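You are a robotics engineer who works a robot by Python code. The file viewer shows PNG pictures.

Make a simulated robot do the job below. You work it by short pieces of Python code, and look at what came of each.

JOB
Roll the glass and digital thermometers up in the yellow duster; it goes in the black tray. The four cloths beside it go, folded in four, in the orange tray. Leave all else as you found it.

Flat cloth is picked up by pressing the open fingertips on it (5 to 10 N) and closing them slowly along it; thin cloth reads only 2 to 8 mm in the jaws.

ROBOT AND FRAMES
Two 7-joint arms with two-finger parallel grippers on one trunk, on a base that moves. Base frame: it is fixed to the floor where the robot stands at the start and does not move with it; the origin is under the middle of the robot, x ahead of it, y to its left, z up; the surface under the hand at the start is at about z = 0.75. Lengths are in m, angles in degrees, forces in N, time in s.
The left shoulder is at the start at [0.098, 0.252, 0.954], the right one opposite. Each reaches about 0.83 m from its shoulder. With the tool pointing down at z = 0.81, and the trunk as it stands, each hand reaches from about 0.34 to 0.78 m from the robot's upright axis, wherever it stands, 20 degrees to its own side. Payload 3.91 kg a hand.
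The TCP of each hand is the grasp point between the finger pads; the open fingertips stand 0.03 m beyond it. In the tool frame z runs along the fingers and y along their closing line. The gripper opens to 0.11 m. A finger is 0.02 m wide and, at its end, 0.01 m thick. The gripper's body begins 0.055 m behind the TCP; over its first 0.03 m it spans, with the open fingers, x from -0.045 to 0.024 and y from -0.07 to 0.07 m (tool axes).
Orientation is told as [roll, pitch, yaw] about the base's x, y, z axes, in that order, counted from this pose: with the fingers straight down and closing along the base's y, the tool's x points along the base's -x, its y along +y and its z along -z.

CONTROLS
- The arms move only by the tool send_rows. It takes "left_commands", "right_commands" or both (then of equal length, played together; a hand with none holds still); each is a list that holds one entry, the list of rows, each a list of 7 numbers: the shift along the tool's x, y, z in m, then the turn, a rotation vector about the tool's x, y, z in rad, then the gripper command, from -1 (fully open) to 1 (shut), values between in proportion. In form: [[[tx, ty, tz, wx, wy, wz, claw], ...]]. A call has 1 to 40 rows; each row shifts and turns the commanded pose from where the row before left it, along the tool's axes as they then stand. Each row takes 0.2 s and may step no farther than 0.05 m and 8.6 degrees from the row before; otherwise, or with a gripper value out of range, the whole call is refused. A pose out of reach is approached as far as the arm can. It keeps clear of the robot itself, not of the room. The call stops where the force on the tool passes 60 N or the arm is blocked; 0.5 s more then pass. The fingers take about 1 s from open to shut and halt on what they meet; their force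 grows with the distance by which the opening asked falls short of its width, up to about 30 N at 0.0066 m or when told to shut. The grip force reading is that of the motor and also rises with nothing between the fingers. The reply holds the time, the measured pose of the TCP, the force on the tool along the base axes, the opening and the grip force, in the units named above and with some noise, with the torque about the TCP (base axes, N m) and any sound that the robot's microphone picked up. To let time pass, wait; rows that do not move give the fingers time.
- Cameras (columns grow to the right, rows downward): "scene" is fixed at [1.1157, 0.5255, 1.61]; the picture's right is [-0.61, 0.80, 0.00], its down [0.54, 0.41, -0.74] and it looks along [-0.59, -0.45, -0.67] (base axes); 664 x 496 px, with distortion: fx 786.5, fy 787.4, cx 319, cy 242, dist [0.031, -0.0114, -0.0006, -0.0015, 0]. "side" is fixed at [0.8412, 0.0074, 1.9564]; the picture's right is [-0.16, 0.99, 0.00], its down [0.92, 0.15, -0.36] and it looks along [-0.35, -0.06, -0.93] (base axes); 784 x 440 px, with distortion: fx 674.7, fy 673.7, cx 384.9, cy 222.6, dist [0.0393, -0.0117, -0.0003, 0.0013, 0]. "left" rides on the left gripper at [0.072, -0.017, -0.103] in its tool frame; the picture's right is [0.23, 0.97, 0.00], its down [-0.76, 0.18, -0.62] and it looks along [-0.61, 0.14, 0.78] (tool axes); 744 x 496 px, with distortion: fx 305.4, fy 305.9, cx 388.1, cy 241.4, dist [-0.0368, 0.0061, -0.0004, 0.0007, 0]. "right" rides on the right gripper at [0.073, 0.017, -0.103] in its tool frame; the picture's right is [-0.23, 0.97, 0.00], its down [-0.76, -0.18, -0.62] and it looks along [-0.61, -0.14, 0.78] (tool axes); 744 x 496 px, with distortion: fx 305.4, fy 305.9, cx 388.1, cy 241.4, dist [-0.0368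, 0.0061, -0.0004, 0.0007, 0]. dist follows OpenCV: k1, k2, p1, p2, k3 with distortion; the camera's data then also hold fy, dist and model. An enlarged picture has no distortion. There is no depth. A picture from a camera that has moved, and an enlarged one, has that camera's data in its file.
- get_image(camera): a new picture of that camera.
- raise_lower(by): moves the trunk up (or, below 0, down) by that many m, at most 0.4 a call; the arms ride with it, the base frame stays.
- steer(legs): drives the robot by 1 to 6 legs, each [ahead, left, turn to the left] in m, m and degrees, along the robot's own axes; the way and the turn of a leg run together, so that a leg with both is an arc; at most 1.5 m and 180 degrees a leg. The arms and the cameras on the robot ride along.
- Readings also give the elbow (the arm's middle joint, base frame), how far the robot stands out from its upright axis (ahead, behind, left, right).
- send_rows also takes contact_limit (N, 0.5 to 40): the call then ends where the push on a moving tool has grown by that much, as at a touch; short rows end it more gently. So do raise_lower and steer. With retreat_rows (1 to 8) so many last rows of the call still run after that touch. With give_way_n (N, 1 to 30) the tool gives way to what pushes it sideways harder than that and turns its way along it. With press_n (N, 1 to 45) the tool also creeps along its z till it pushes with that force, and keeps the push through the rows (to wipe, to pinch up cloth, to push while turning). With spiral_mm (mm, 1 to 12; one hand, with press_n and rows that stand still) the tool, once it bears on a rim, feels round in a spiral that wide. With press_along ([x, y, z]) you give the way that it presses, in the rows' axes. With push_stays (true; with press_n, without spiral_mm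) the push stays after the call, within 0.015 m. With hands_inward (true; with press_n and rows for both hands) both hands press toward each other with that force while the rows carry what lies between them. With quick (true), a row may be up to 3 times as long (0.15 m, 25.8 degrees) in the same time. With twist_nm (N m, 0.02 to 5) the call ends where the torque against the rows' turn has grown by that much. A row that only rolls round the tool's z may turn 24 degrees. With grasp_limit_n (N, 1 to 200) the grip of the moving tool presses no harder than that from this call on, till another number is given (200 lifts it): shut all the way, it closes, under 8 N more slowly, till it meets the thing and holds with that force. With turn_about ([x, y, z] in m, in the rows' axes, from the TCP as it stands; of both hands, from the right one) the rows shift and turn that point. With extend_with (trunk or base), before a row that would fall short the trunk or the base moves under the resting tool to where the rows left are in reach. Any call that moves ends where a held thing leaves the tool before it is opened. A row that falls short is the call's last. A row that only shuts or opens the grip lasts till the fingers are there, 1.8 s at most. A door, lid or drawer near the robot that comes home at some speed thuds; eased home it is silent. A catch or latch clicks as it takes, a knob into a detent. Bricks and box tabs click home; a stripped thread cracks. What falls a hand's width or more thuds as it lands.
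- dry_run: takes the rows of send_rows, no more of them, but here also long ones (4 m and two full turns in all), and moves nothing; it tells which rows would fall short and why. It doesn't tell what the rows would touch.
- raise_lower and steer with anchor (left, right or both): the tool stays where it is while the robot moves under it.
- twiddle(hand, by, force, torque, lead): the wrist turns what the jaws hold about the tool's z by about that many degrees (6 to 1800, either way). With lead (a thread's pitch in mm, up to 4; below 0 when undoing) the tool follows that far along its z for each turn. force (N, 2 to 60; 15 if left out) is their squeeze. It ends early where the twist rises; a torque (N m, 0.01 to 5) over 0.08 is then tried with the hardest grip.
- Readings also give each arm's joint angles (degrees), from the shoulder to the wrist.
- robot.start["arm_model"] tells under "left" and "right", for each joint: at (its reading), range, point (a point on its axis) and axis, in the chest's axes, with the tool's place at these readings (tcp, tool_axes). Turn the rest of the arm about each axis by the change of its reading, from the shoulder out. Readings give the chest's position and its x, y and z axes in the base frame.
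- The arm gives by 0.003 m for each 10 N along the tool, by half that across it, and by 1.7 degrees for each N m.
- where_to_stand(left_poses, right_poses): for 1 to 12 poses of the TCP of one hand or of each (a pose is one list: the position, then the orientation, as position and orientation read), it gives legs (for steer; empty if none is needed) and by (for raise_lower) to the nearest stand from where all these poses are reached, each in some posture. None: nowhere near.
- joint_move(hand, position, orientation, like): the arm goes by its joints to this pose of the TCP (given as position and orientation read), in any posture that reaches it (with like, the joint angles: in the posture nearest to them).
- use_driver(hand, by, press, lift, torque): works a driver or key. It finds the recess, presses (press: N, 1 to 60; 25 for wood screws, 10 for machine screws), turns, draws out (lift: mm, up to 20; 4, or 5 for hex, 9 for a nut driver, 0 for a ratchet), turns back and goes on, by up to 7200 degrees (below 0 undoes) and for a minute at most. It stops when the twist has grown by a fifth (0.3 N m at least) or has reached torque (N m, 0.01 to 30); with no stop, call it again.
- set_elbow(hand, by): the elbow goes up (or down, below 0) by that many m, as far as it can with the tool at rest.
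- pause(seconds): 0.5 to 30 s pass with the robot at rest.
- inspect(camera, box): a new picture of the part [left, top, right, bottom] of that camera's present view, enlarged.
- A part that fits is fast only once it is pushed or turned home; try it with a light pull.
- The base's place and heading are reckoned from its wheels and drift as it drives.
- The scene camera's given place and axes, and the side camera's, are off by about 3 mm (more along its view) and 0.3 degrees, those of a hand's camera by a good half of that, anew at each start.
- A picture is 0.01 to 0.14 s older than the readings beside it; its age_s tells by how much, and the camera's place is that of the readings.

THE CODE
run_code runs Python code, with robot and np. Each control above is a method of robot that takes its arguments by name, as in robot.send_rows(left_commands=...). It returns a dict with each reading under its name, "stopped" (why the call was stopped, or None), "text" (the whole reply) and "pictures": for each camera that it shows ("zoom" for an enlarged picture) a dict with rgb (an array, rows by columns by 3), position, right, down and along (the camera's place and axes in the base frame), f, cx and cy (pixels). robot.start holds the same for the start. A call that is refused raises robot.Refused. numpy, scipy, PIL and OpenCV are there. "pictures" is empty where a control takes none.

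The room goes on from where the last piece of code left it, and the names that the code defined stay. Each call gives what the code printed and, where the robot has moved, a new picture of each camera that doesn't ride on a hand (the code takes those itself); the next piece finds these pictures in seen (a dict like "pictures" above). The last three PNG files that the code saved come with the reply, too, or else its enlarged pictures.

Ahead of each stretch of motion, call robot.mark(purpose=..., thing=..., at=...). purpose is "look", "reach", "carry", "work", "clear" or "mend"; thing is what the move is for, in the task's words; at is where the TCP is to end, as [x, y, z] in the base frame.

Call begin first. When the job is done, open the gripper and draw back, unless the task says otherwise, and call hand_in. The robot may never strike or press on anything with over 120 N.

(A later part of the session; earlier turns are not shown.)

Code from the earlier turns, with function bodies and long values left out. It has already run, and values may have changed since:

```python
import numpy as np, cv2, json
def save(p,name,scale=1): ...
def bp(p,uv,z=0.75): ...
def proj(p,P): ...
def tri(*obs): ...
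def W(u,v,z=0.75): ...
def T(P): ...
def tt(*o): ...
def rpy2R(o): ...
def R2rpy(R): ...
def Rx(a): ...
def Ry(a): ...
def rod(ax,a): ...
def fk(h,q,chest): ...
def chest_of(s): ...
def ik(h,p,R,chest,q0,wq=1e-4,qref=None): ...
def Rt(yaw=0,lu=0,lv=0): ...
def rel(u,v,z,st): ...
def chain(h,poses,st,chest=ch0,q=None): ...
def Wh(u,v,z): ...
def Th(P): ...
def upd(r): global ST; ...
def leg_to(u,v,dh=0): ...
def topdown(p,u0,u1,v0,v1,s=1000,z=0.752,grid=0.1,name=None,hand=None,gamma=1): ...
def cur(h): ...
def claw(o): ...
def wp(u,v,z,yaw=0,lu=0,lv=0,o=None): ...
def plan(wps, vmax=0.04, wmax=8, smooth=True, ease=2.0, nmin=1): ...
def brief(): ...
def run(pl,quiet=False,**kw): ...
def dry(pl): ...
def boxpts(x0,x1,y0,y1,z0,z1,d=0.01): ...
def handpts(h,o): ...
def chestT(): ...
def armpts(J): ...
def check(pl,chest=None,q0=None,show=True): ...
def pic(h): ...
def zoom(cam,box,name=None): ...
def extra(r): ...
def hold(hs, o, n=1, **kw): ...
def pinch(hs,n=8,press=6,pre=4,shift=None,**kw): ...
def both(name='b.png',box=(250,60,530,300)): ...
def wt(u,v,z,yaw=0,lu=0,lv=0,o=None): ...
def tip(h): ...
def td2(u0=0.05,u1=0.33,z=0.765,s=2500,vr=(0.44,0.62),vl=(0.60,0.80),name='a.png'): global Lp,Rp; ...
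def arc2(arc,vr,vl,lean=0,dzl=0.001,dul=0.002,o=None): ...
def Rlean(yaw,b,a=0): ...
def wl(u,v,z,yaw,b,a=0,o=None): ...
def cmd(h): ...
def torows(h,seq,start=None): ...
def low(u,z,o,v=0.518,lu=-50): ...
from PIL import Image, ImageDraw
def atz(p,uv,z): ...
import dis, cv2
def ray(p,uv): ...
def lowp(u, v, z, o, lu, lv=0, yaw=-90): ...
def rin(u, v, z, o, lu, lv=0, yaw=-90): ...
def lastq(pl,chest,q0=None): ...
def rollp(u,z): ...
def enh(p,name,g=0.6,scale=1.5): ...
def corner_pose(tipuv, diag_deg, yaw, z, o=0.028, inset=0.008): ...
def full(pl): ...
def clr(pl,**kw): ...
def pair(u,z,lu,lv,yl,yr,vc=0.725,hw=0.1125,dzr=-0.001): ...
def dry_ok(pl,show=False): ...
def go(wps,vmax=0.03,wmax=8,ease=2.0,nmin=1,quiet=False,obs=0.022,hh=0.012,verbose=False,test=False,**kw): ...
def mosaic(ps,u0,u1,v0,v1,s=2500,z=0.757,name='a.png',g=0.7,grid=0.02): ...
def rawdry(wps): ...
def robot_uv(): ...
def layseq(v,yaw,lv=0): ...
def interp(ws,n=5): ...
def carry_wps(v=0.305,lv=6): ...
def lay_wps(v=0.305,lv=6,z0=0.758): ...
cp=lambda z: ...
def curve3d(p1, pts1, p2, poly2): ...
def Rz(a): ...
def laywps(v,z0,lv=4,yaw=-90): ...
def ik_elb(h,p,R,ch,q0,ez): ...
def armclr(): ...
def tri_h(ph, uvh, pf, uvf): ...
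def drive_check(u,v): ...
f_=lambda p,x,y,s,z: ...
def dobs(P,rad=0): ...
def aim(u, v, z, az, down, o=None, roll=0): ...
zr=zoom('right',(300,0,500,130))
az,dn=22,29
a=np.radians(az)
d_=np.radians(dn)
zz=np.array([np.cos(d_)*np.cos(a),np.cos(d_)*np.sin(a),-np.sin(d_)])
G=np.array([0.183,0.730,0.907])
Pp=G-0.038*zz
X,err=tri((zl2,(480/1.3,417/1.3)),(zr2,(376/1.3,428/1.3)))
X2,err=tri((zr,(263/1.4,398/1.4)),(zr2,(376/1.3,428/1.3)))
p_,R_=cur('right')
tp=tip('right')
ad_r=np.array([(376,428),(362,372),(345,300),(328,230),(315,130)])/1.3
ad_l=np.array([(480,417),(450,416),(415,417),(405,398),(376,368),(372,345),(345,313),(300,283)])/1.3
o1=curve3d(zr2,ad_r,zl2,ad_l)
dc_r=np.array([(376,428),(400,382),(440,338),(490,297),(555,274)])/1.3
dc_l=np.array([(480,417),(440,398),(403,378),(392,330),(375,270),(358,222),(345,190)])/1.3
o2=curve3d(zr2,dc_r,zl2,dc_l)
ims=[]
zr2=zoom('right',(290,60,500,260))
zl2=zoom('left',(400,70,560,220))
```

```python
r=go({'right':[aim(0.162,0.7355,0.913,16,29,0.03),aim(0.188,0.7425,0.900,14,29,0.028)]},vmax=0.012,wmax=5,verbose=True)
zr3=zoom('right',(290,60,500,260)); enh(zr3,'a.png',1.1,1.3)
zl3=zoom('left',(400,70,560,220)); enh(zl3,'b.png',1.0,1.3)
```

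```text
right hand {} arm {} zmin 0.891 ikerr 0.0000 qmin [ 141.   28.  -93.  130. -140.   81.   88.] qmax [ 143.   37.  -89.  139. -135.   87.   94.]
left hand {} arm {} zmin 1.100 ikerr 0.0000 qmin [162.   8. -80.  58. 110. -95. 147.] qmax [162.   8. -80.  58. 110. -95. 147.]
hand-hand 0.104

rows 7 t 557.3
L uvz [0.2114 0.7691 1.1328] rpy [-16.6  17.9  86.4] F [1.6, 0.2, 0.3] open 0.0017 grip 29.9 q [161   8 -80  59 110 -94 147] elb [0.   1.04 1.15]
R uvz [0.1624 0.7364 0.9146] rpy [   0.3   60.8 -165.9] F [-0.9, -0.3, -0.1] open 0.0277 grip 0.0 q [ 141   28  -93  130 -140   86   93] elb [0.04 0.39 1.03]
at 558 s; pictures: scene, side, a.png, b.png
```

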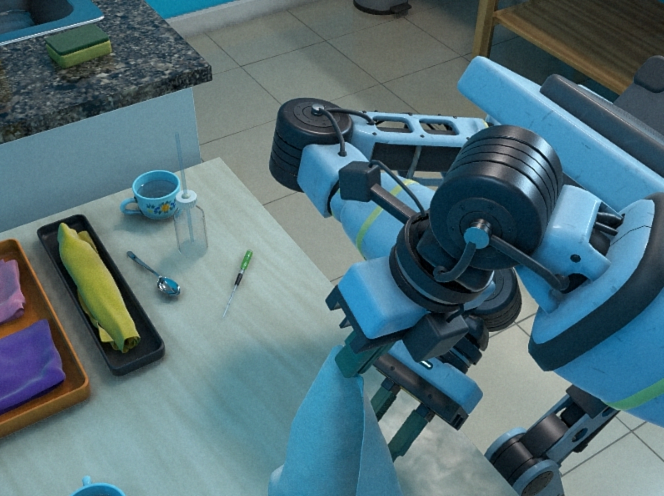

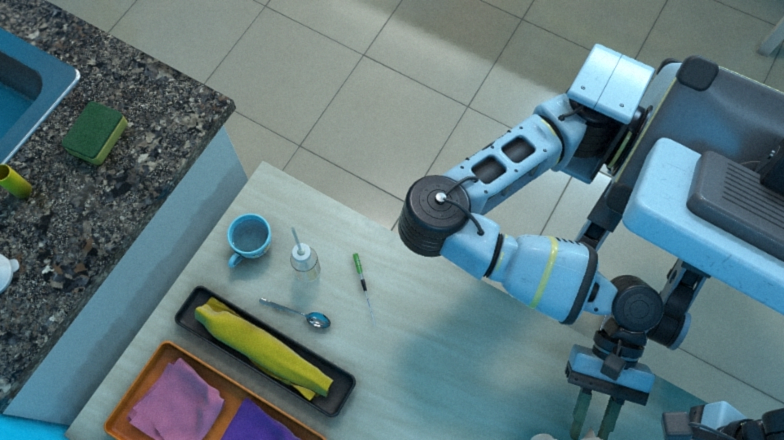

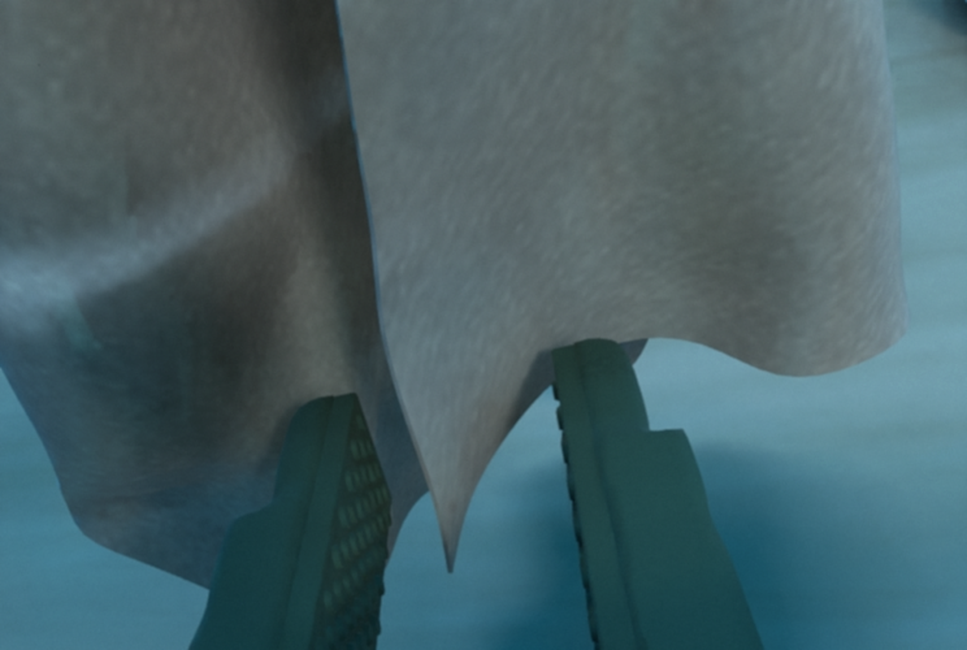

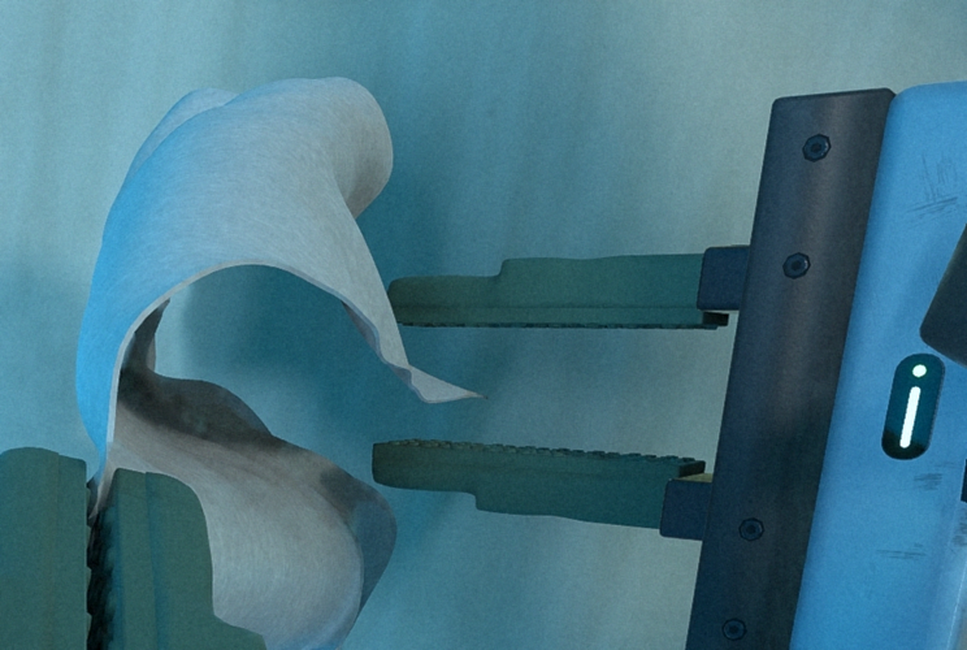

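```python
p_,R_=cur('right'); tp=tip('right')
for sy in (-1,1):
    P=tp+R_@np.array([0.01,sy*0.014,0]); print(sy,(proj(zl3,np.array([Wh(*P)]))[0]*1.3).round(),(proj(zr3,np.array([Wh(*P)]))[0]*1.3).round())
zl3s=dict(zl3); 
for du in (0,0.005):
    zl3s['position']=np.array(zl3['position'])+(Wh(du,0.001,0)-Wh(0,0,0))
    X,err=tri((zl3s,(487/1.3,397/1.3)),(zr3,(450/1.3,573/1.3))); print(du,Th(X).round(4),err,(R_.T@(Th(X)-tp)).round(4))
X,err=tri((zr2,(383/1.3,427/1.3)),(zr3,(450/1.3,573/1.3))); print('right only',Th(X).round(4),err,(R_.T@(Th(X)-tp)).round(4))
```

```text
-1 [350. 447.] [358. 388.]
1 [358. 333.] [543. 348.]
0 [0.1604 0.7386 0.9092] [0.0007, 0.0007] [-0.0054 -0.0026 -0.0286]
0.005 [0.1641 0.7397 0.9012] [0.0019, 0.0019] [-0.0105 -0.0028 -0.0213]
right only [0.1634 0.7415 0.9009] [0.0, 0.0] [-0.0109 -0.0047 -0.0215]
at 558 s; pictures: none, as the robot has not moved
```

```python
r=go({'right':[aim(0.1885,0.7435,0.9025,14,29,0.0)]},vmax=0.012,ease=0,nmin=5,quiet=True)
r=hold('right',0.0,2); brief()
zr3=zoom('right',(290,60,500,260)); enh(zr3,'a.png',1.1,1.3)
zl3=zoom('left',(400,70,560,220)); enh(zl3,'b.png',1.0,1.3)
WR=[aim(0.175,0.70,0.915,28,36),aim(0.155,0.655,0.96,55,50),aim(0.14,0.63,1.02,80,64),wt(0.135,0.622,1.059,-90,-12,-14)]
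WL=[wt(0.21,0.775,1.10,92,-16,19),wt(0.18,0.80,1.085,91,-16,20),wt(0.15,0.82,1.07,89,-15,20),wt(0.135,0.828,1.06,88,-15,20)]
pl=go({'left':WL,'right':WR},vmax=0.025,test=True)
print([round(float(np.linalg.norm((a[0]+0.03*a[1][:,2])-(b[0]+0.03*b[1][:,2]))),3) for a,b in zip(pl['left'],pl['right'])])
```

```text
L uvz [0.2115 0.769  1.1328] rpy [-16.6  17.9  86.4] F [1.7, 0.2, 0.3] open 0.0017 grip 29.9 q [161   8 -80  59 110 -94 147] elb [0.   1.04 1.15]
R uvz [0.1626 0.7371 0.9158] rpy [   0.3   60.8 -165.9] F [-0.7, -0.3, -0.1] open 0.0017 grip 29.6 q [ 141   28  -93  130 -140   86   93] elb [0.04 0.39 1.03]
left hand {} arm {} zmin 1.054 ikerr 0.0000 qmin [158.   9. -80.  60. 110. -94. 147.] qmax [161.  29. -77.  95. 113. -90. 158.]
right hand {} arm {} zmin 0.894 ikerr 0.0000 qmin [ 141.   30.  -92.   96. -139.   62.  -24.] qmax [158.  53. -75. 133. -61. 101.  91.]
hand-hand 0.094

dry 14 every row is in reach

[0.206, 0.205, 0.203, 0.2, 0.198, 0.195, 0.193, 0.193, 0.194, 0.196, 0.198, 0.202, 0.205, 0.206]
at 560 s; pictures: scene, side, a.png, b.png
```

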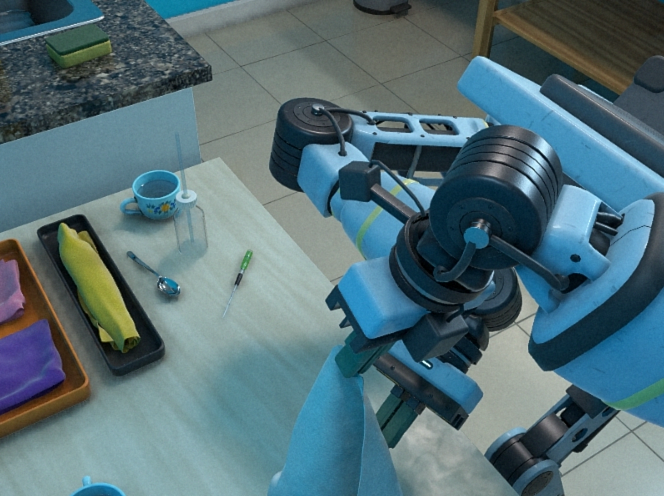

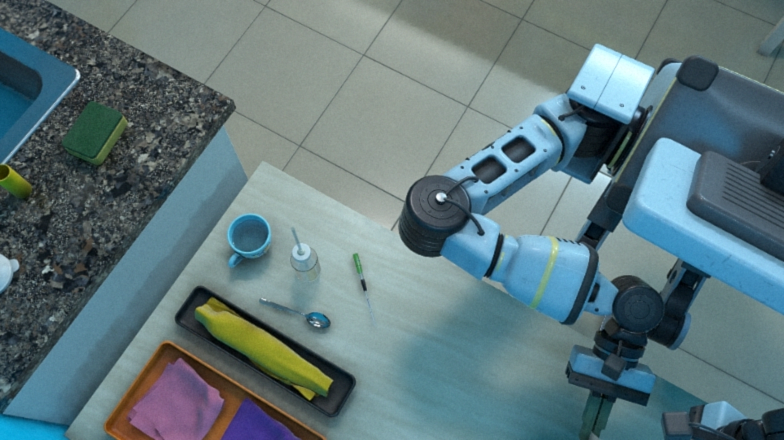

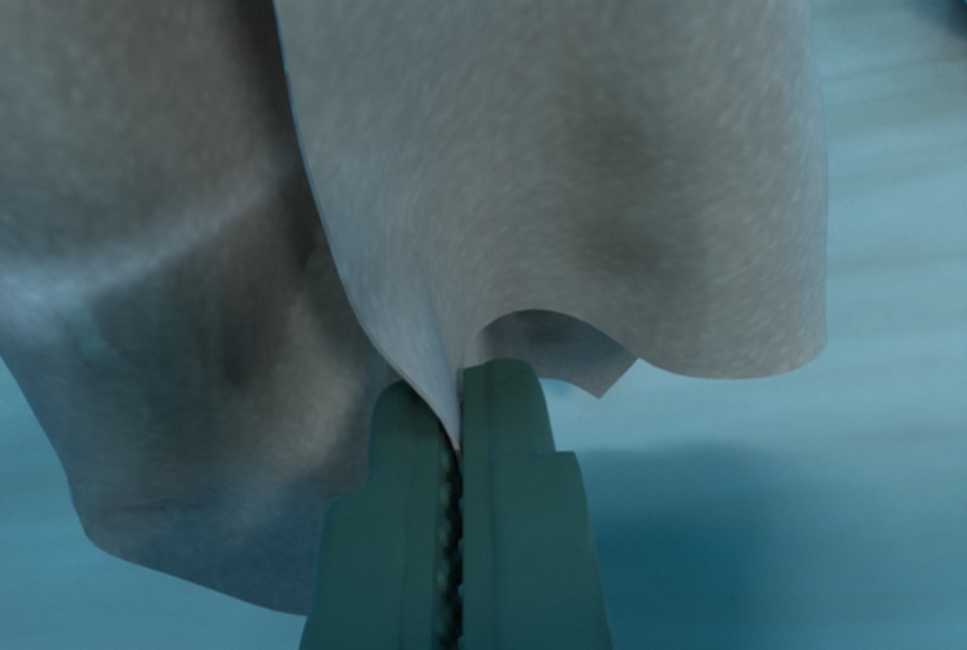

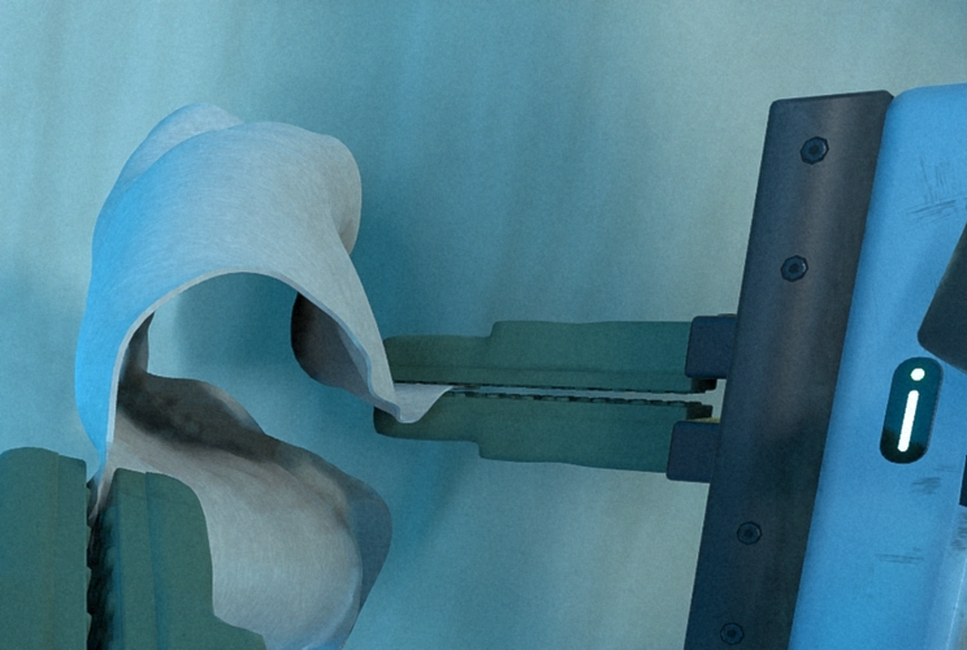

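```python
robot.mark(purpose='work',thing='pale cloth: spread it by two corners',at=list(map(float,Wh(0.128,0.605,1.087))))
r=go({'left':WL,'right':WR},vmax=0.025)
zs=zoom('scene',(300,230,560,496)); enh(zs,'a.png',0.7,1.3)
r=go({'left':[wt(0.135,0.725+0.122,1.06,88,-15,20)],'right':[wt(0.135,0.725-0.122,1.059,-90,-12,-14)]},vmax=0.004,ease=0,contact_limit=1.3)
print(tip('left'),tip('right'),np.linalg.norm(tip('left')-tip('right')))
zs=zoom('scene',(300,230,560,496)); enh(zs,'b.png',0.7,1.3)
Lp=pic('left'); Rp=pic('right'); Image.fromarray(np.hstack([Rp['rgb'],Lp['rgb']])).save('c.png')
```

```text
rows 14 t 563.2
L uvz [0.1279 0.8384 1.0878] rpy [-16.   19.   82.8] F [1.7, 0.2, 0.5] open 0.0017 grip 30.1 q [158  29 -75  93 113 -92 158] elb [-0.01  1.16  1.12]
R uvz [0.1287 0.6142 1.0869] rpy [ 12.7  13.6 -86.8] F [-0.9, 0.0, -0.5] open 0.0017 grip 29.5 q [161  39 -78  96 -64 100 -25] elb [-0.03  0.33  1.11]
>> stopped in row 4 (right hand): the force on the tool changed by as much as was asked; the commanded pose now lies on the row's line, as far along as the tool got []
rows 5 t 565.7
L uvz [0.1281 0.8463 1.0879] rpy [-16.3  18.6  82.7] F [1.4, -0.7, 0.8] open 0.0017 grip 29.9 q [158  30 -75  94 113 -92 157] elb [-0.02  1.16  1.11]
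R uvz [0.1284 0.6059 1.0869] rpy [ 12.7  13.7 -86.8] F [-0.4, 0.7, -0.4] open 0.0017 grip 29.5 q [161  40 -78  96 -64 101 -26] elb [-0.03  0.33  1.11]
STOP stopped in row 4 (right hand): the force on the tool changed by as much as was asked; the commanded pose now lies on the row's line, as far along as the tool got
[0.1353 0.8361 1.0606] [0.1346 0.6132 1.0585] 0.22299607433102867
at 567 s; pictures: scene, side, a.png, b.png, c.png
```

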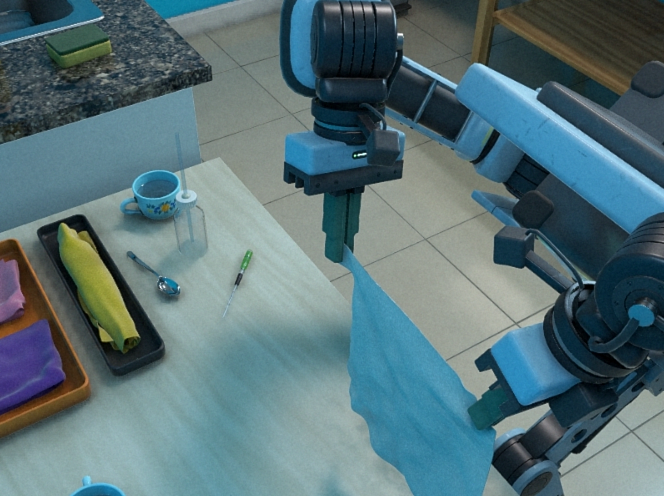

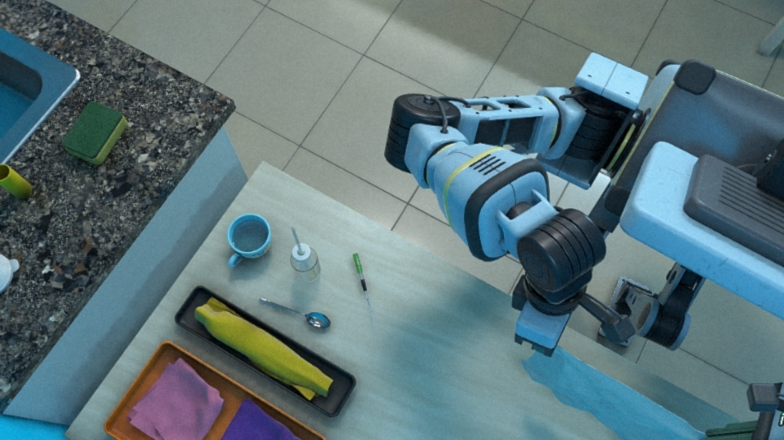

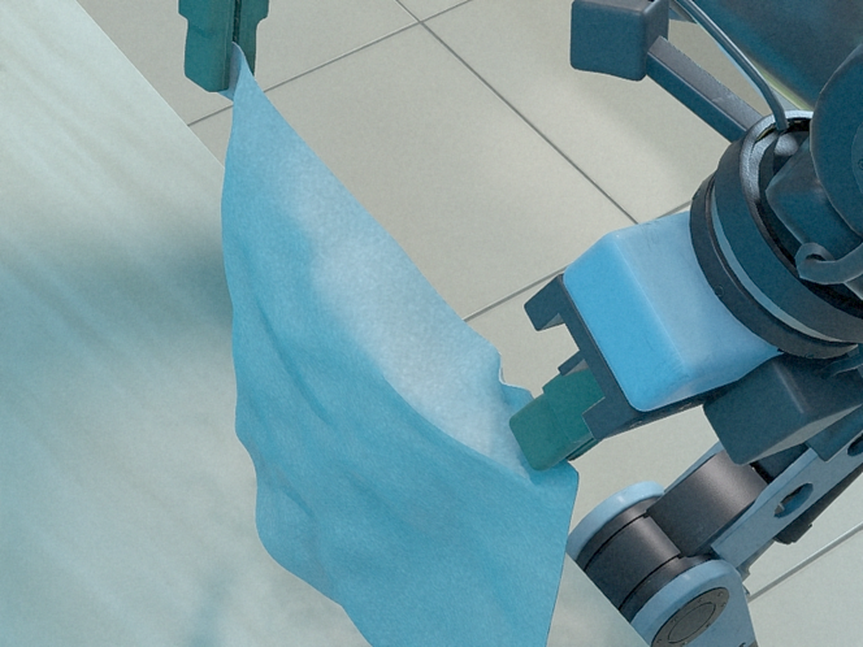

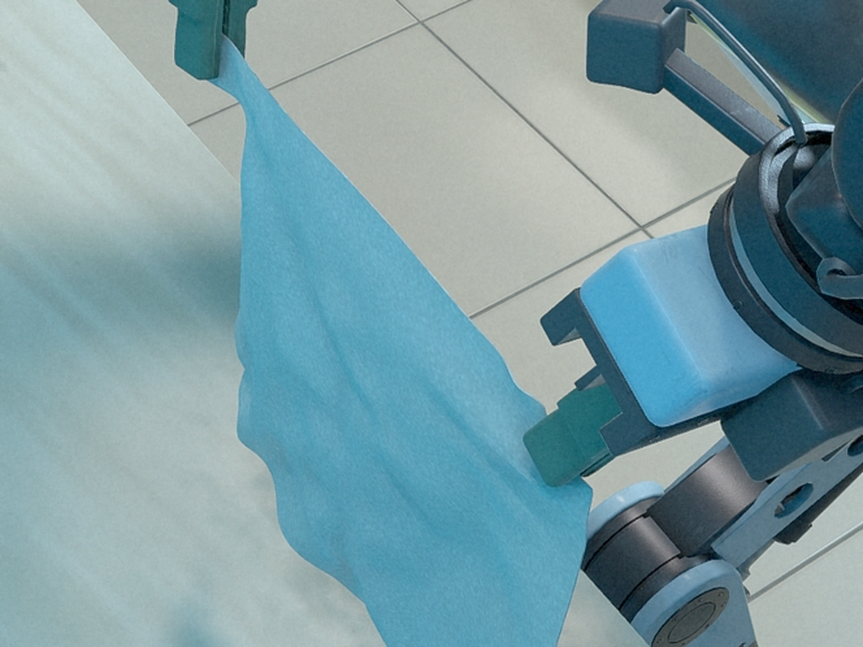

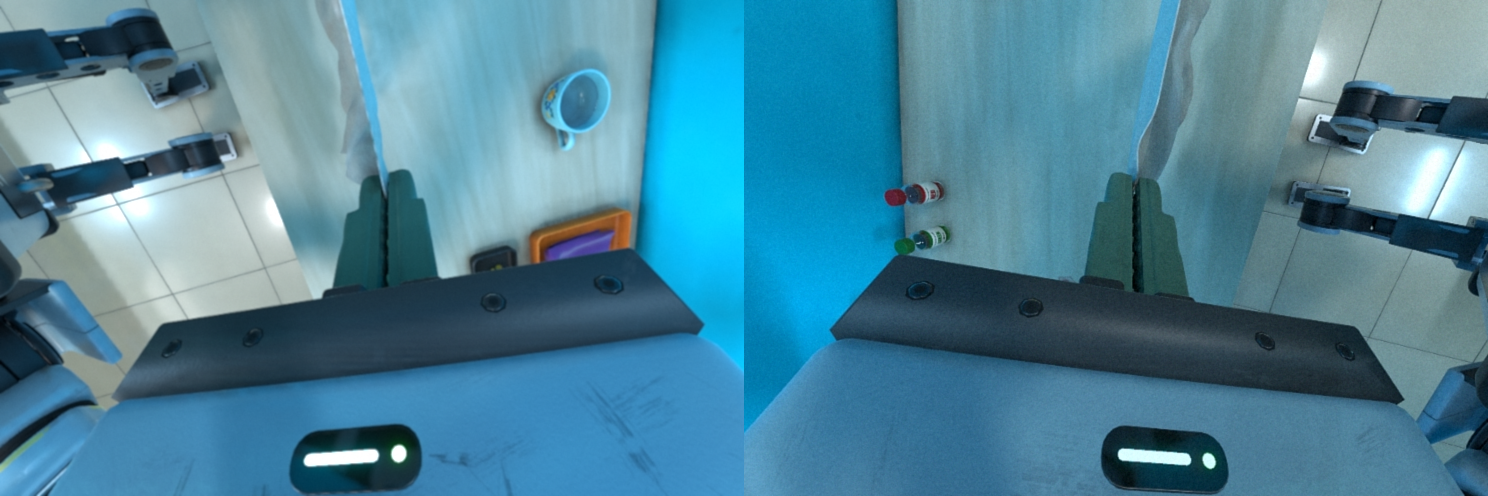

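```python
robot.mark(purpose='work',thing='pale cloth: draw it flat over the table edge',at=list(map(float,Wh(0.258,0.61,0.874))))
hw=0.110
def pair2(u,z,lu,lvl,lvr,yl,yr,vc=0.725):
    return wt(u,vc+hw,z,yl,lu,lvl), wt(u,vc-hw,z-0.001,yr,lu,-lvr)
PP=[pair2(0.115,1.035,4,20,16,85,-90),pair2(0.01,1.018,16,26,24,80,-90),pair2(-0.032,0.985,18,26,26,78,-90),pair2(-0.03,0.93,18,26,26,78,-90)]
PP2=[pair2(0.05,0.908,13,22,18,82,-90),pair2(0.14,0.878,5,14,10,88,-90),pair2(0.26,0.845,-5,6,2,88,-90)]
r=go({'left':[p[0] for p in PP],'right':[p[1] for p in PP]},vmax=0.025,verbose=True)
r=go({'left':[p[0] for p in PP2],'right':[p[1] for p in PP2]},vmax=0.022)
Rp=pic('right'); Lp=pic('left')
enh(Rp,'a.png',0.9,1.4); enh(Lp,'b.png',0.8,1.4)
mosaic([Rp,Lp],0.04,0.30,0.57,0.90,s=1800,name='c.png',g=1.0)
```

```text
left hand {} arm {'fridge': 0.051} zmin 0.923 ikerr 0.0000 qmin [142.  28. -75.  88. 114. -98. 157.] qmax [158.  42. -70. 124. 138. -80. 170.]
right hand {} arm {} zmin 0.922 ikerr 0.0000 qmin [147.  39. -79.  92. -63.  84. -26.] qmax [160.  60. -75. 128. -35. 104.  -8.]
hand-hand 0.111

dry 13 left hand would fall short: row 9 (row 9: the arm would meet the robot's body; short by 0.016 m and 1.0 degrees; another posture of the arm reaches the last pose; with extend_with the robot looks for a place from which the rows are in reach)

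left hand {} arm {'fridge': 0.051} zmin 0.923 ikerr 0.0000 qmin [142.  28. -75.  88. 114. -98. 157.] qmax [158.  42. -70. 124. 138. -80. 170.]
right hand {} arm {} zmin 0.922 ikerr 0.0000 qmin [147.  39. -79.  92. -63.  84. -26.] qmax [160.  60. -75. 128. -35. 104.  -8.]
hand-hand 0.111

Traceback (most recent call last):
  File "code247", line 8, in <module>
    r=go({'left':[p[0] for p in PP],'right':[p[1] for p in PP]},vmax=0.025,verbose=True)
  File "code143", line 15, in go
    print(c['text']); raise RuntimeError('not run: clearance/IK')
                      ^^^^^^^^^^^^^^^^^^^^^^^^^^^^^^^^^^^^^^^^^^^
RuntimeError: not run: clearance/IK
at 567 s; pictures: scene, side
```

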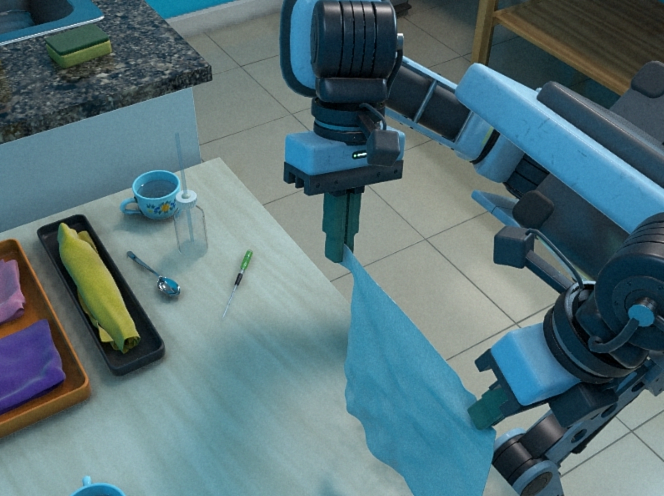

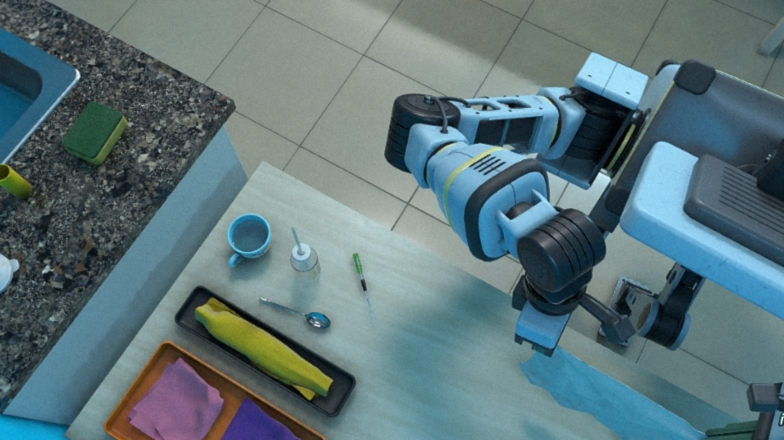

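```python
for lu,lv,u3,z3,yl in [(20,28,-0.03,0.98,78),(22,29,-0.028,0.978,78),(22,30,-0.026,0.975,76)]:
    PP=[pair2(0.115,1.035,4,20,16,85,-90),pair2(0.012,1.014,lu-2,lv,24,80,-90),pair2(u3,z3,lu,lv,26,yl,-90),pair2(-0.03,0.93,lu,lv,26,yl,-90)]
    pl=plan({'left':[p[0] for p in PP],'right':[p[1] for p in PP]},vmax=0.025); c=clr(pl); print(c['text'])
    if dry_ok(pl,show=True): break
```

```text
left hand {} arm {'fridge': 0.046} zmin 0.923 ikerr 0.0000 qmin [141.  28. -75.  88. 114. -98. 157.] qmax [158.  43. -70. 124. 139. -78. 169.]
right hand {} arm {} zmin 0.921 ikerr 0.0000 qmin [146.  39. -79.  92. -63.  85. -26.] qmax [160.  59. -76. 127. -35. 104.  -8.]
hand-hand 0.111

dry 13 every row is in reach
at 567 s; pictures: scene, side
```

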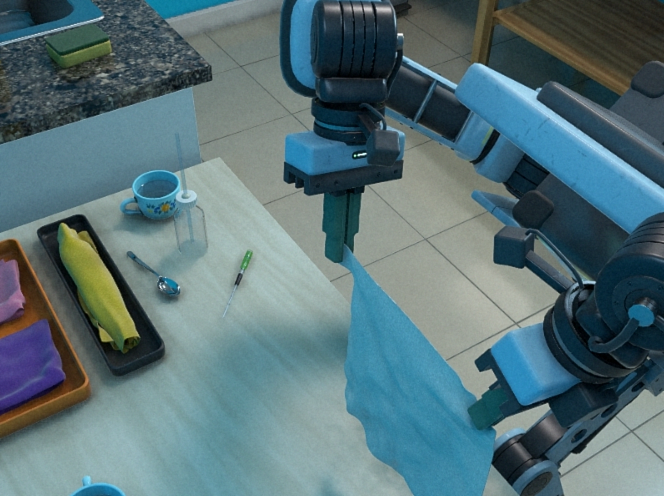

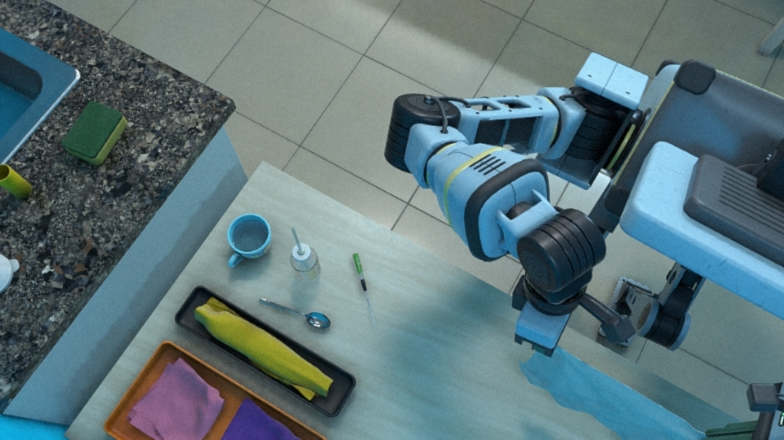

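```python
r=go({'left':[p[0] for p in PP],'right':[p[1] for p in PP]},vmax=0.025)
r=go({'left':[p[0] for p in PP2],'right':[p[1] for p in PP2]},vmax=0.022)
Rp=pic('right'); Lp=pic('left')
enh(Rp,'a.png',1.0,1.4); enh(Lp,'b.png',0.9,1.4)
mosaic([Rp,Lp],0.04,0.30,0.57,0.90,s=1800,name='c.png',g=1.0)
```

```text
rows 13 t 570.3
L uvz [-0.0209  0.8491  0.9534] rpy [16.  30.1 87.4] F [0.4, 0.0, 2.0] open 0.002 grip 29.9 q [140  43 -73 124 133 -78 168] elb [-0.02  1.23  1.02]
R uvz [-0.0205  0.6023  0.9549] rpy [-22.4  24.5 -99.5] F [-0.8, 0.0, -0.3] open 0.0017 grip 30.4 q [146  59 -78 126 -40  85 -10] elb [-0.07  0.25  1.02]
rows 16 t 575.1
L uvz [0.258  0.8364 0.8754] rpy [-4.9  6.  87.1] F [0.9, 0.2, 0.5] open 0.0017 grip 30.4 q [141  17 -90  73 100 -89 143] elb [0.05 1.09 1.02]
R uvz [0.2575 0.6134 0.8743] rpy [  5.    1.9 -90.1] F [-1.0, 0.0, -0.2] open 0.0017 grip 30.4 q [142  30 -93  81 -81  91 -37] elb [0.03 0.38 1.03]
at 576 s; pictures: scene, side, a.png, b.png, c.png
```

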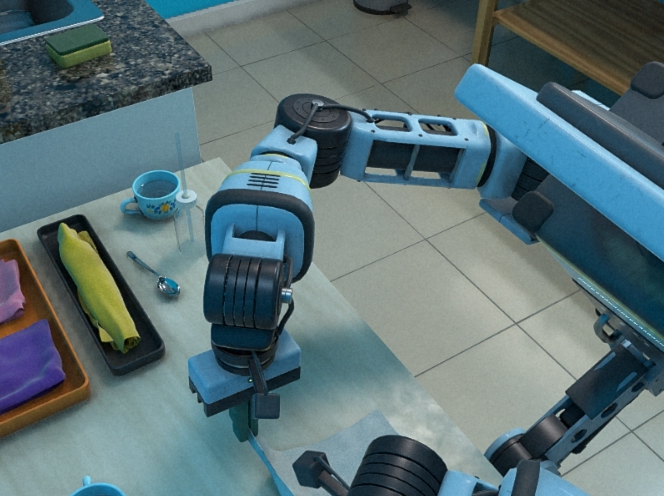

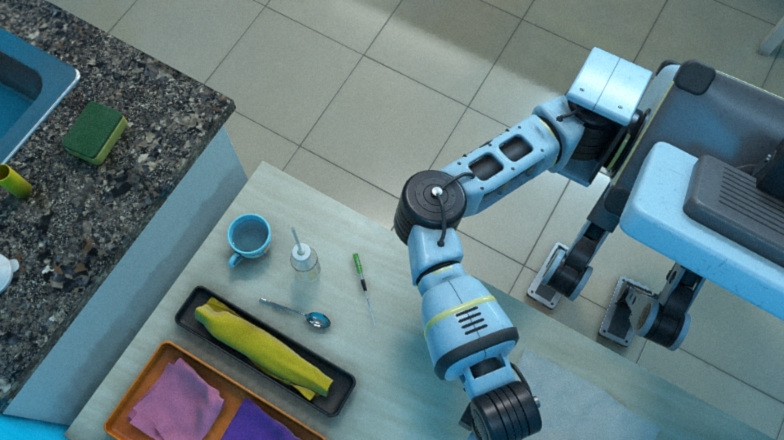

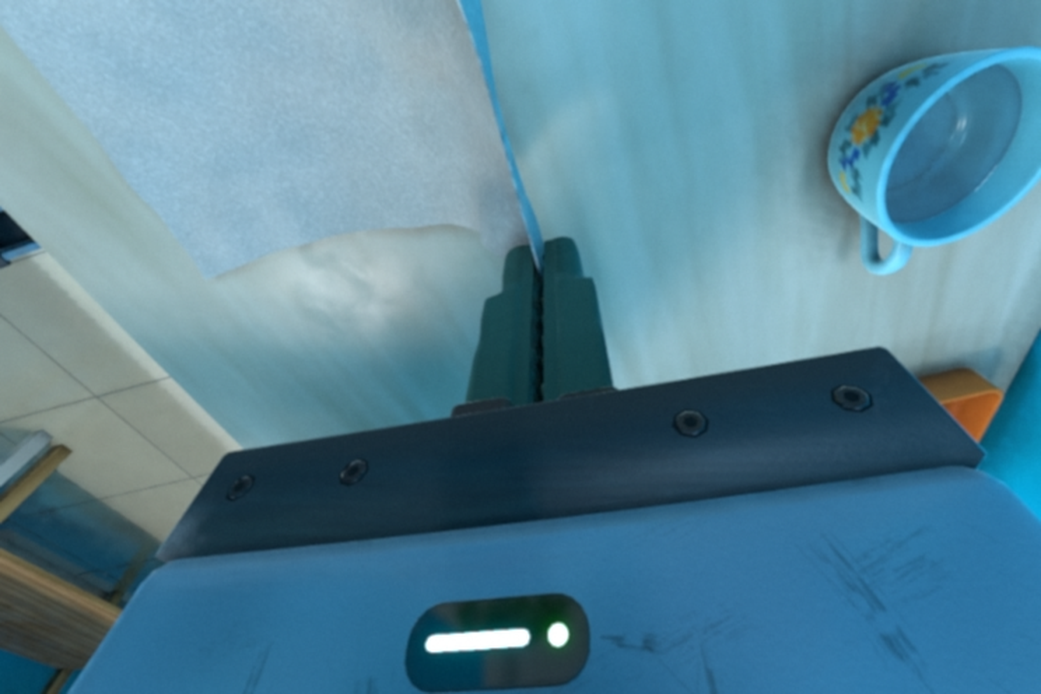

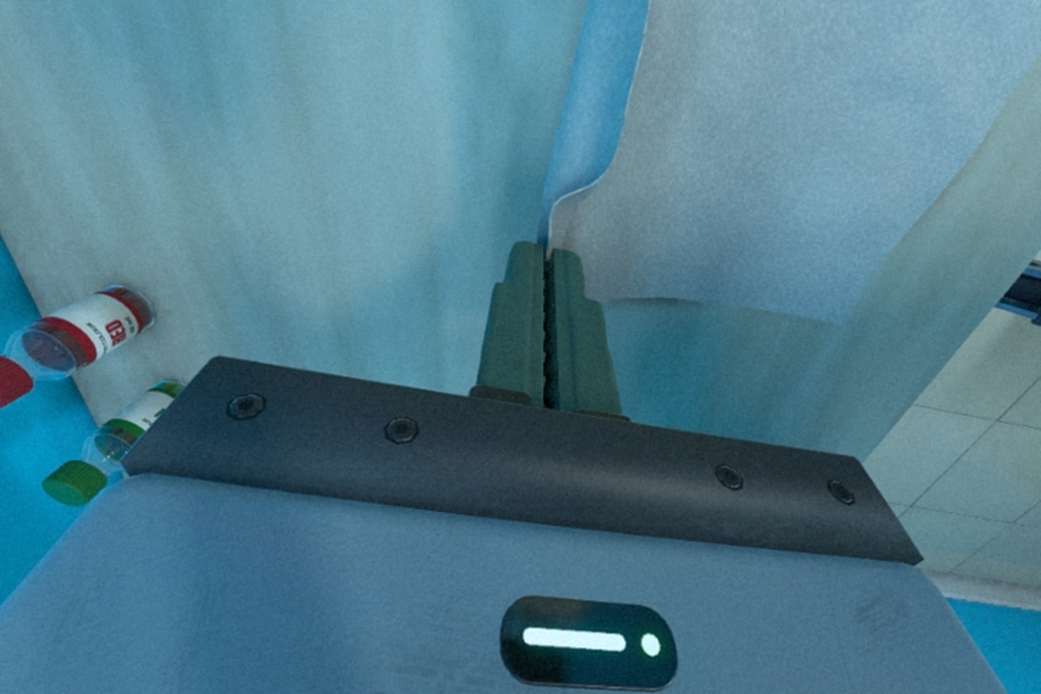

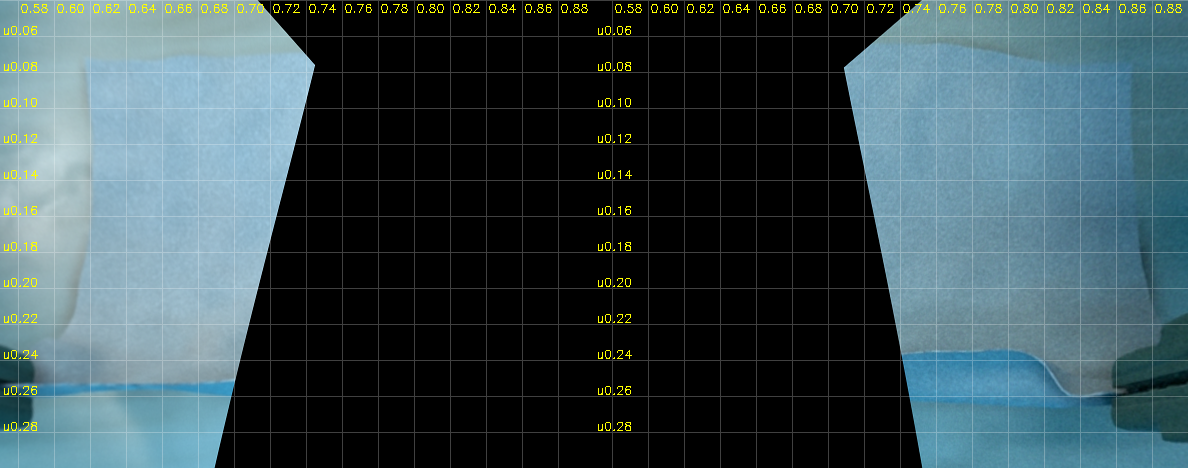

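```python
print(f_(Rp,210,279,1.4,0.756),f_(Lp,840,325,1.4,0.756))
WR=[wt(0.212,0.616,0.838,-90,-6,-2),wt(0.154,0.619,0.82,-90,-12,-2),wt(0.110,0.622,0.797,-90,-20,-2)]
WL=[wt(0.210,0.836,0.838,75,-4,8),wt(0.150,0.840,0.82,58,-6,10),wt(0.104,0.843,0.797,47,-8,10)]
robot.mark(purpose='work',thing='pale cloth: first fold',at=list(map(float,Wh(0.08,0.622,0.79))))
r=go({'left':WL,'right':WR},vmax=0.02,verbose=True)
Rp=pic('right'); Lp=pic('left')
enh(Rp,'a.png',1.0,1.4); enh(Lp,'b.png',0.9,1.4)
mosaic([Rp,Lp],0.04,0.26,0.57,0.90,s=1800,name='c.png',g=1.0)
```

```text
[0.0738 0.6161 0.756 ] [0.0753 0.8691 0.756 ]
left hand {} arm {} zmin 0.795 ikerr 0.0000 qmin [137.  17. -90.  74.  92. -89. 131.] qmax [141.  34. -88. 119. 100. -80. 143.]
right hand {} arm {} zmin 0.793 ikerr 0.0000 qmin [143.  30. -95.  83. -99.  84. -36.] qmax [143.  44. -93. 131. -81.  91.  -1.]
hand-hand 0.046

rows 11 t 579.5
L uvz [0.1002 0.8475 0.8253] rpy [-12.6   1.4  46.3] F [1.1, 0.1, 0.5] open 0.002 grip 29.4 q [138  34 -90 119  92 -80 132] elb [0.01 1.18 1.  ]
R uvz [0.0994 0.6201 0.8254] rpy [ 20.1   1.8 -89.2] F [-0.7, 0.0, -0.2] open 0.0017 grip 29.8 q [143  44 -96 132 -99  84  -1] elb [-0.01  0.31  1.02]
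at 580 s; pictures: scene, side, a.png, b.png, c.png
```

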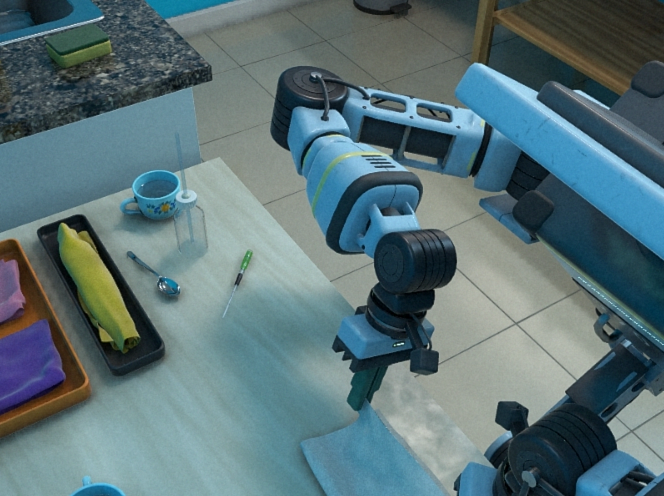

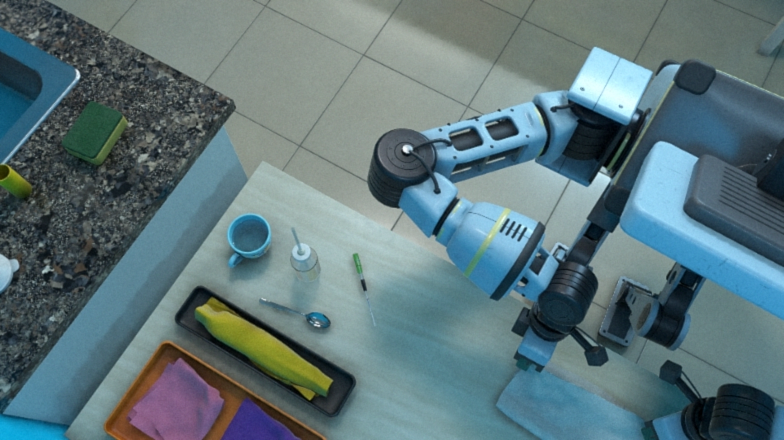

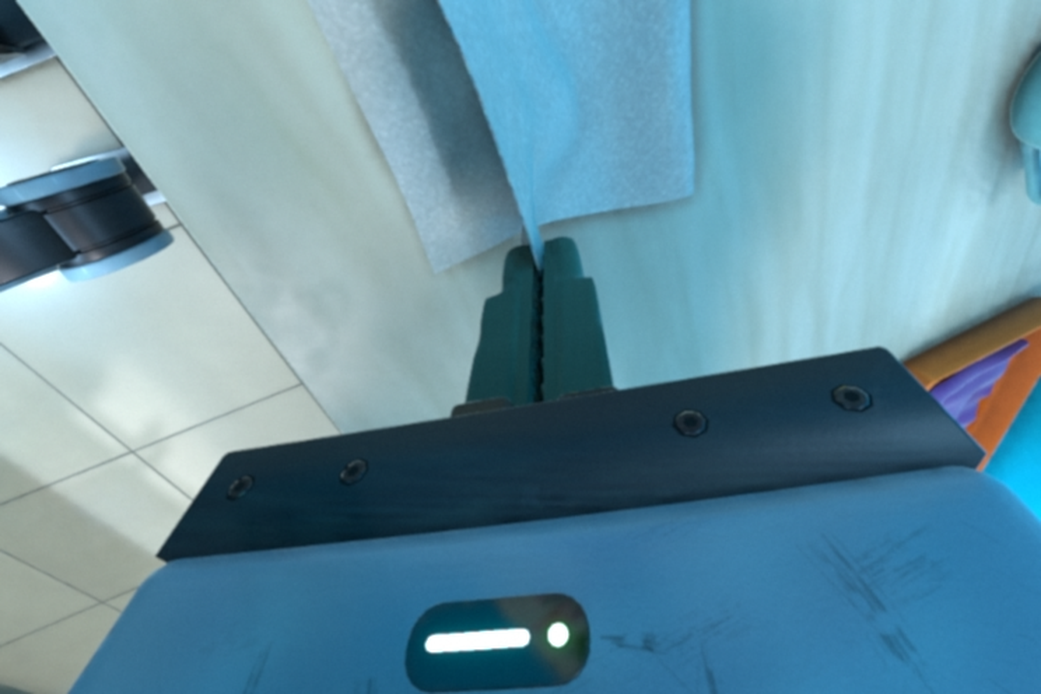

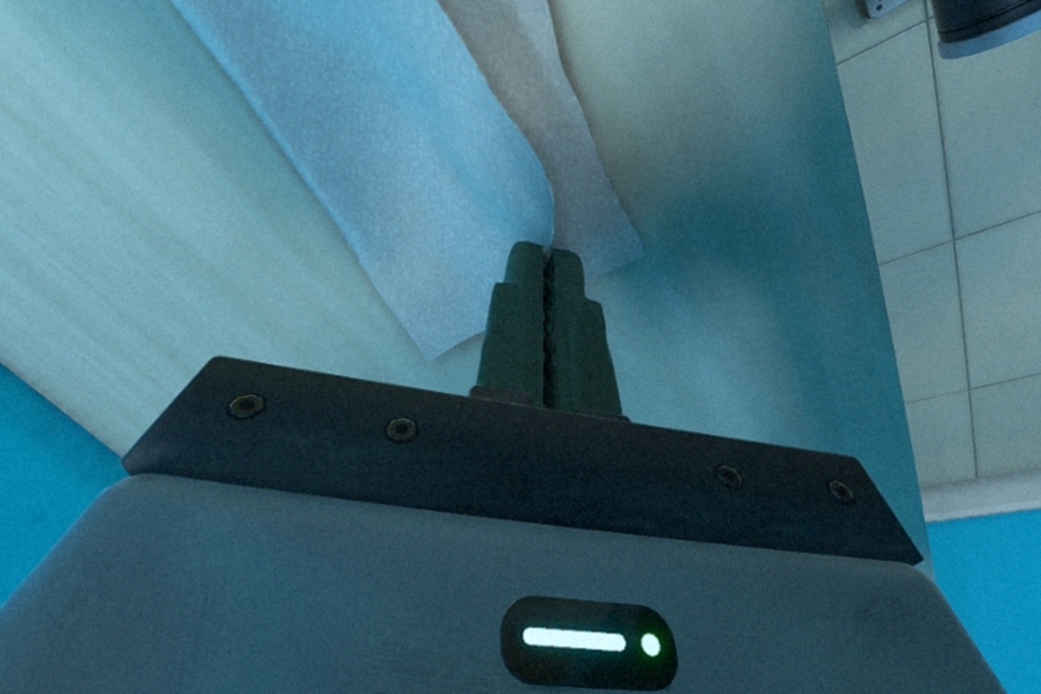

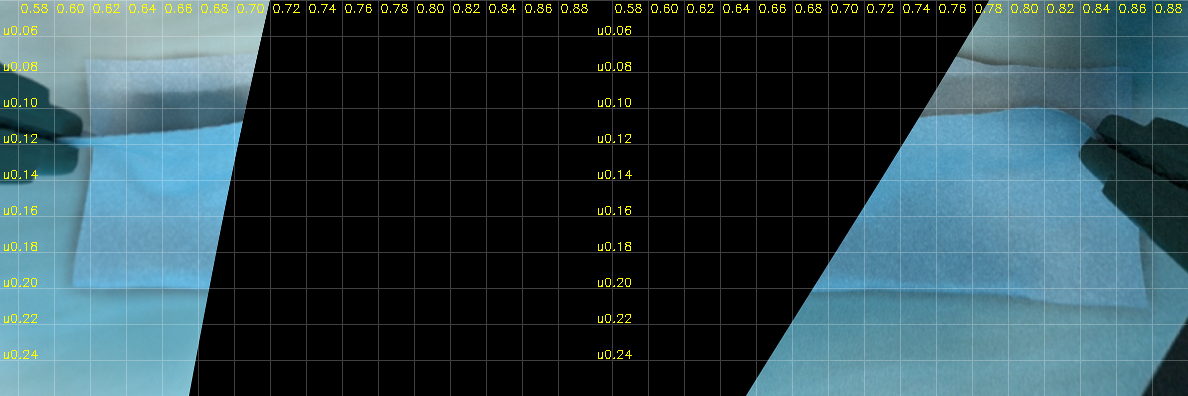

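```python
WR=[wt(0.097,0.622,0.781,-90,-27,-2),wt(0.094,0.622,0.764,-90,-32,-2)]
WL=[wt(0.094,0.844,0.781,46,-8,9),wt(0.096,0.844,0.764,45,-8,8)]
r=go({'left':WL,'right':WR},vmax=0.012)
robot.mark(purpose='clear',thing='pale cloth',at=list(map(float,Wh(0.06,0.62,0.85))))
d=0.7071; lu0,lv0=0.096,0.844
r=go({'left':[wt(lu0-0.008*d,lv0+0.008*d,0.765,45,-8,8,0.016)],'right':[wt(0.088,0.622,0.767,-90,-32,-2,0.016)]},vmax=0.012,ease=0,nmin=3,quiet=True)
r=go({'left':[wt(lu0-0.026*d,lv0+0.026*d,0.768,45,-6,8,0.018),wt(lu0-0.043*d,lv0+0.043*d,0.785,45,-4,8,0.018),wt(0.066,0.879,0.82,45,-2,8,0.018)],
      'right':[wt(0.071,0.621,0.771,-90,-28,-2,0.018),wt(0.060,0.620,0.787,-90,-22,-2,0.018),wt(0.066,0.62,0.82,-90,-12,-2,0.018)]},vmax=0.012,ease=1.5)
Rp=pic('right'); Lp=pic('left')
enh(Rp,'a.png',1.0,1.4); enh(Lp,'b.png',0.9,1.4)
mosaic([Rp,Lp],0.04,0.26,0.57,0.90,s=1800,name='c.png',g=1.0)
```

```text
rows 6 t 584.0
L uvz [0.092  0.8482 0.7931] rpy [-11.7   0.   44.5] F [0.8, 0.1, 0.8] open 0.002 grip 29.8 q [135  33 -93 121  87 -79 132] elb [0.02 1.18 0.99]
R uvz [0.0779 0.6216 0.7898] rpy [ 32.    1.9 -88.8] F [-0.8, 0.0, 0.1] open 0.0017 grip 30.7 q [ 139   44 -102  143 -121   85   12] elb [-0.    0.31  1.  ]
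dry 8 right hand would fall short: row 2 (row 2: joint 4 at its end (1 is at the shoulder); short by 0.013 m and 2.0 degrees; another posture of the arm reaches the last pose; with extend_with the robot looks for a place from which the rows are in reach)

left hand {} arm {'fridge': 0.062} zmin 0.762 ikerr 0.0000 qmin [135.  35. -93. 123.  89. -85. 128.] qmax [140.  39. -88. 126. 102. -80. 132.]
right hand {} arm {} zmin 0.757 ikerr 0.0065 qmin [ 118.   42.  -92.  133. -120.   92.   -1.] qmax [131.  44. -67. 143. -92. 105.   9.]
hand-hand 0.067

Traceback (most recent call last):
  File "code251", line 8, in <module>
    r=go({'left':[wt(lu0-0.026*d,lv0+0.026*d,0.768,45,-6,8,0.018),wt(lu0-0.043*d,lv0+0.043*d,0.785,45,-4,8,0.018),wt(0.066,0.879,0.82,45,-2,8,0.018)],
  File "code143", line 15, in go
    print(c['text']); raise RuntimeError('not run: clearance/IK')
                      ^^^^^^^^^^^^^^^^^^^^^^^^^^^^^^^^^^^^^^^^^^^
RuntimeError: not run: clearance/IK
at 585 s; pictures: scene, side
```

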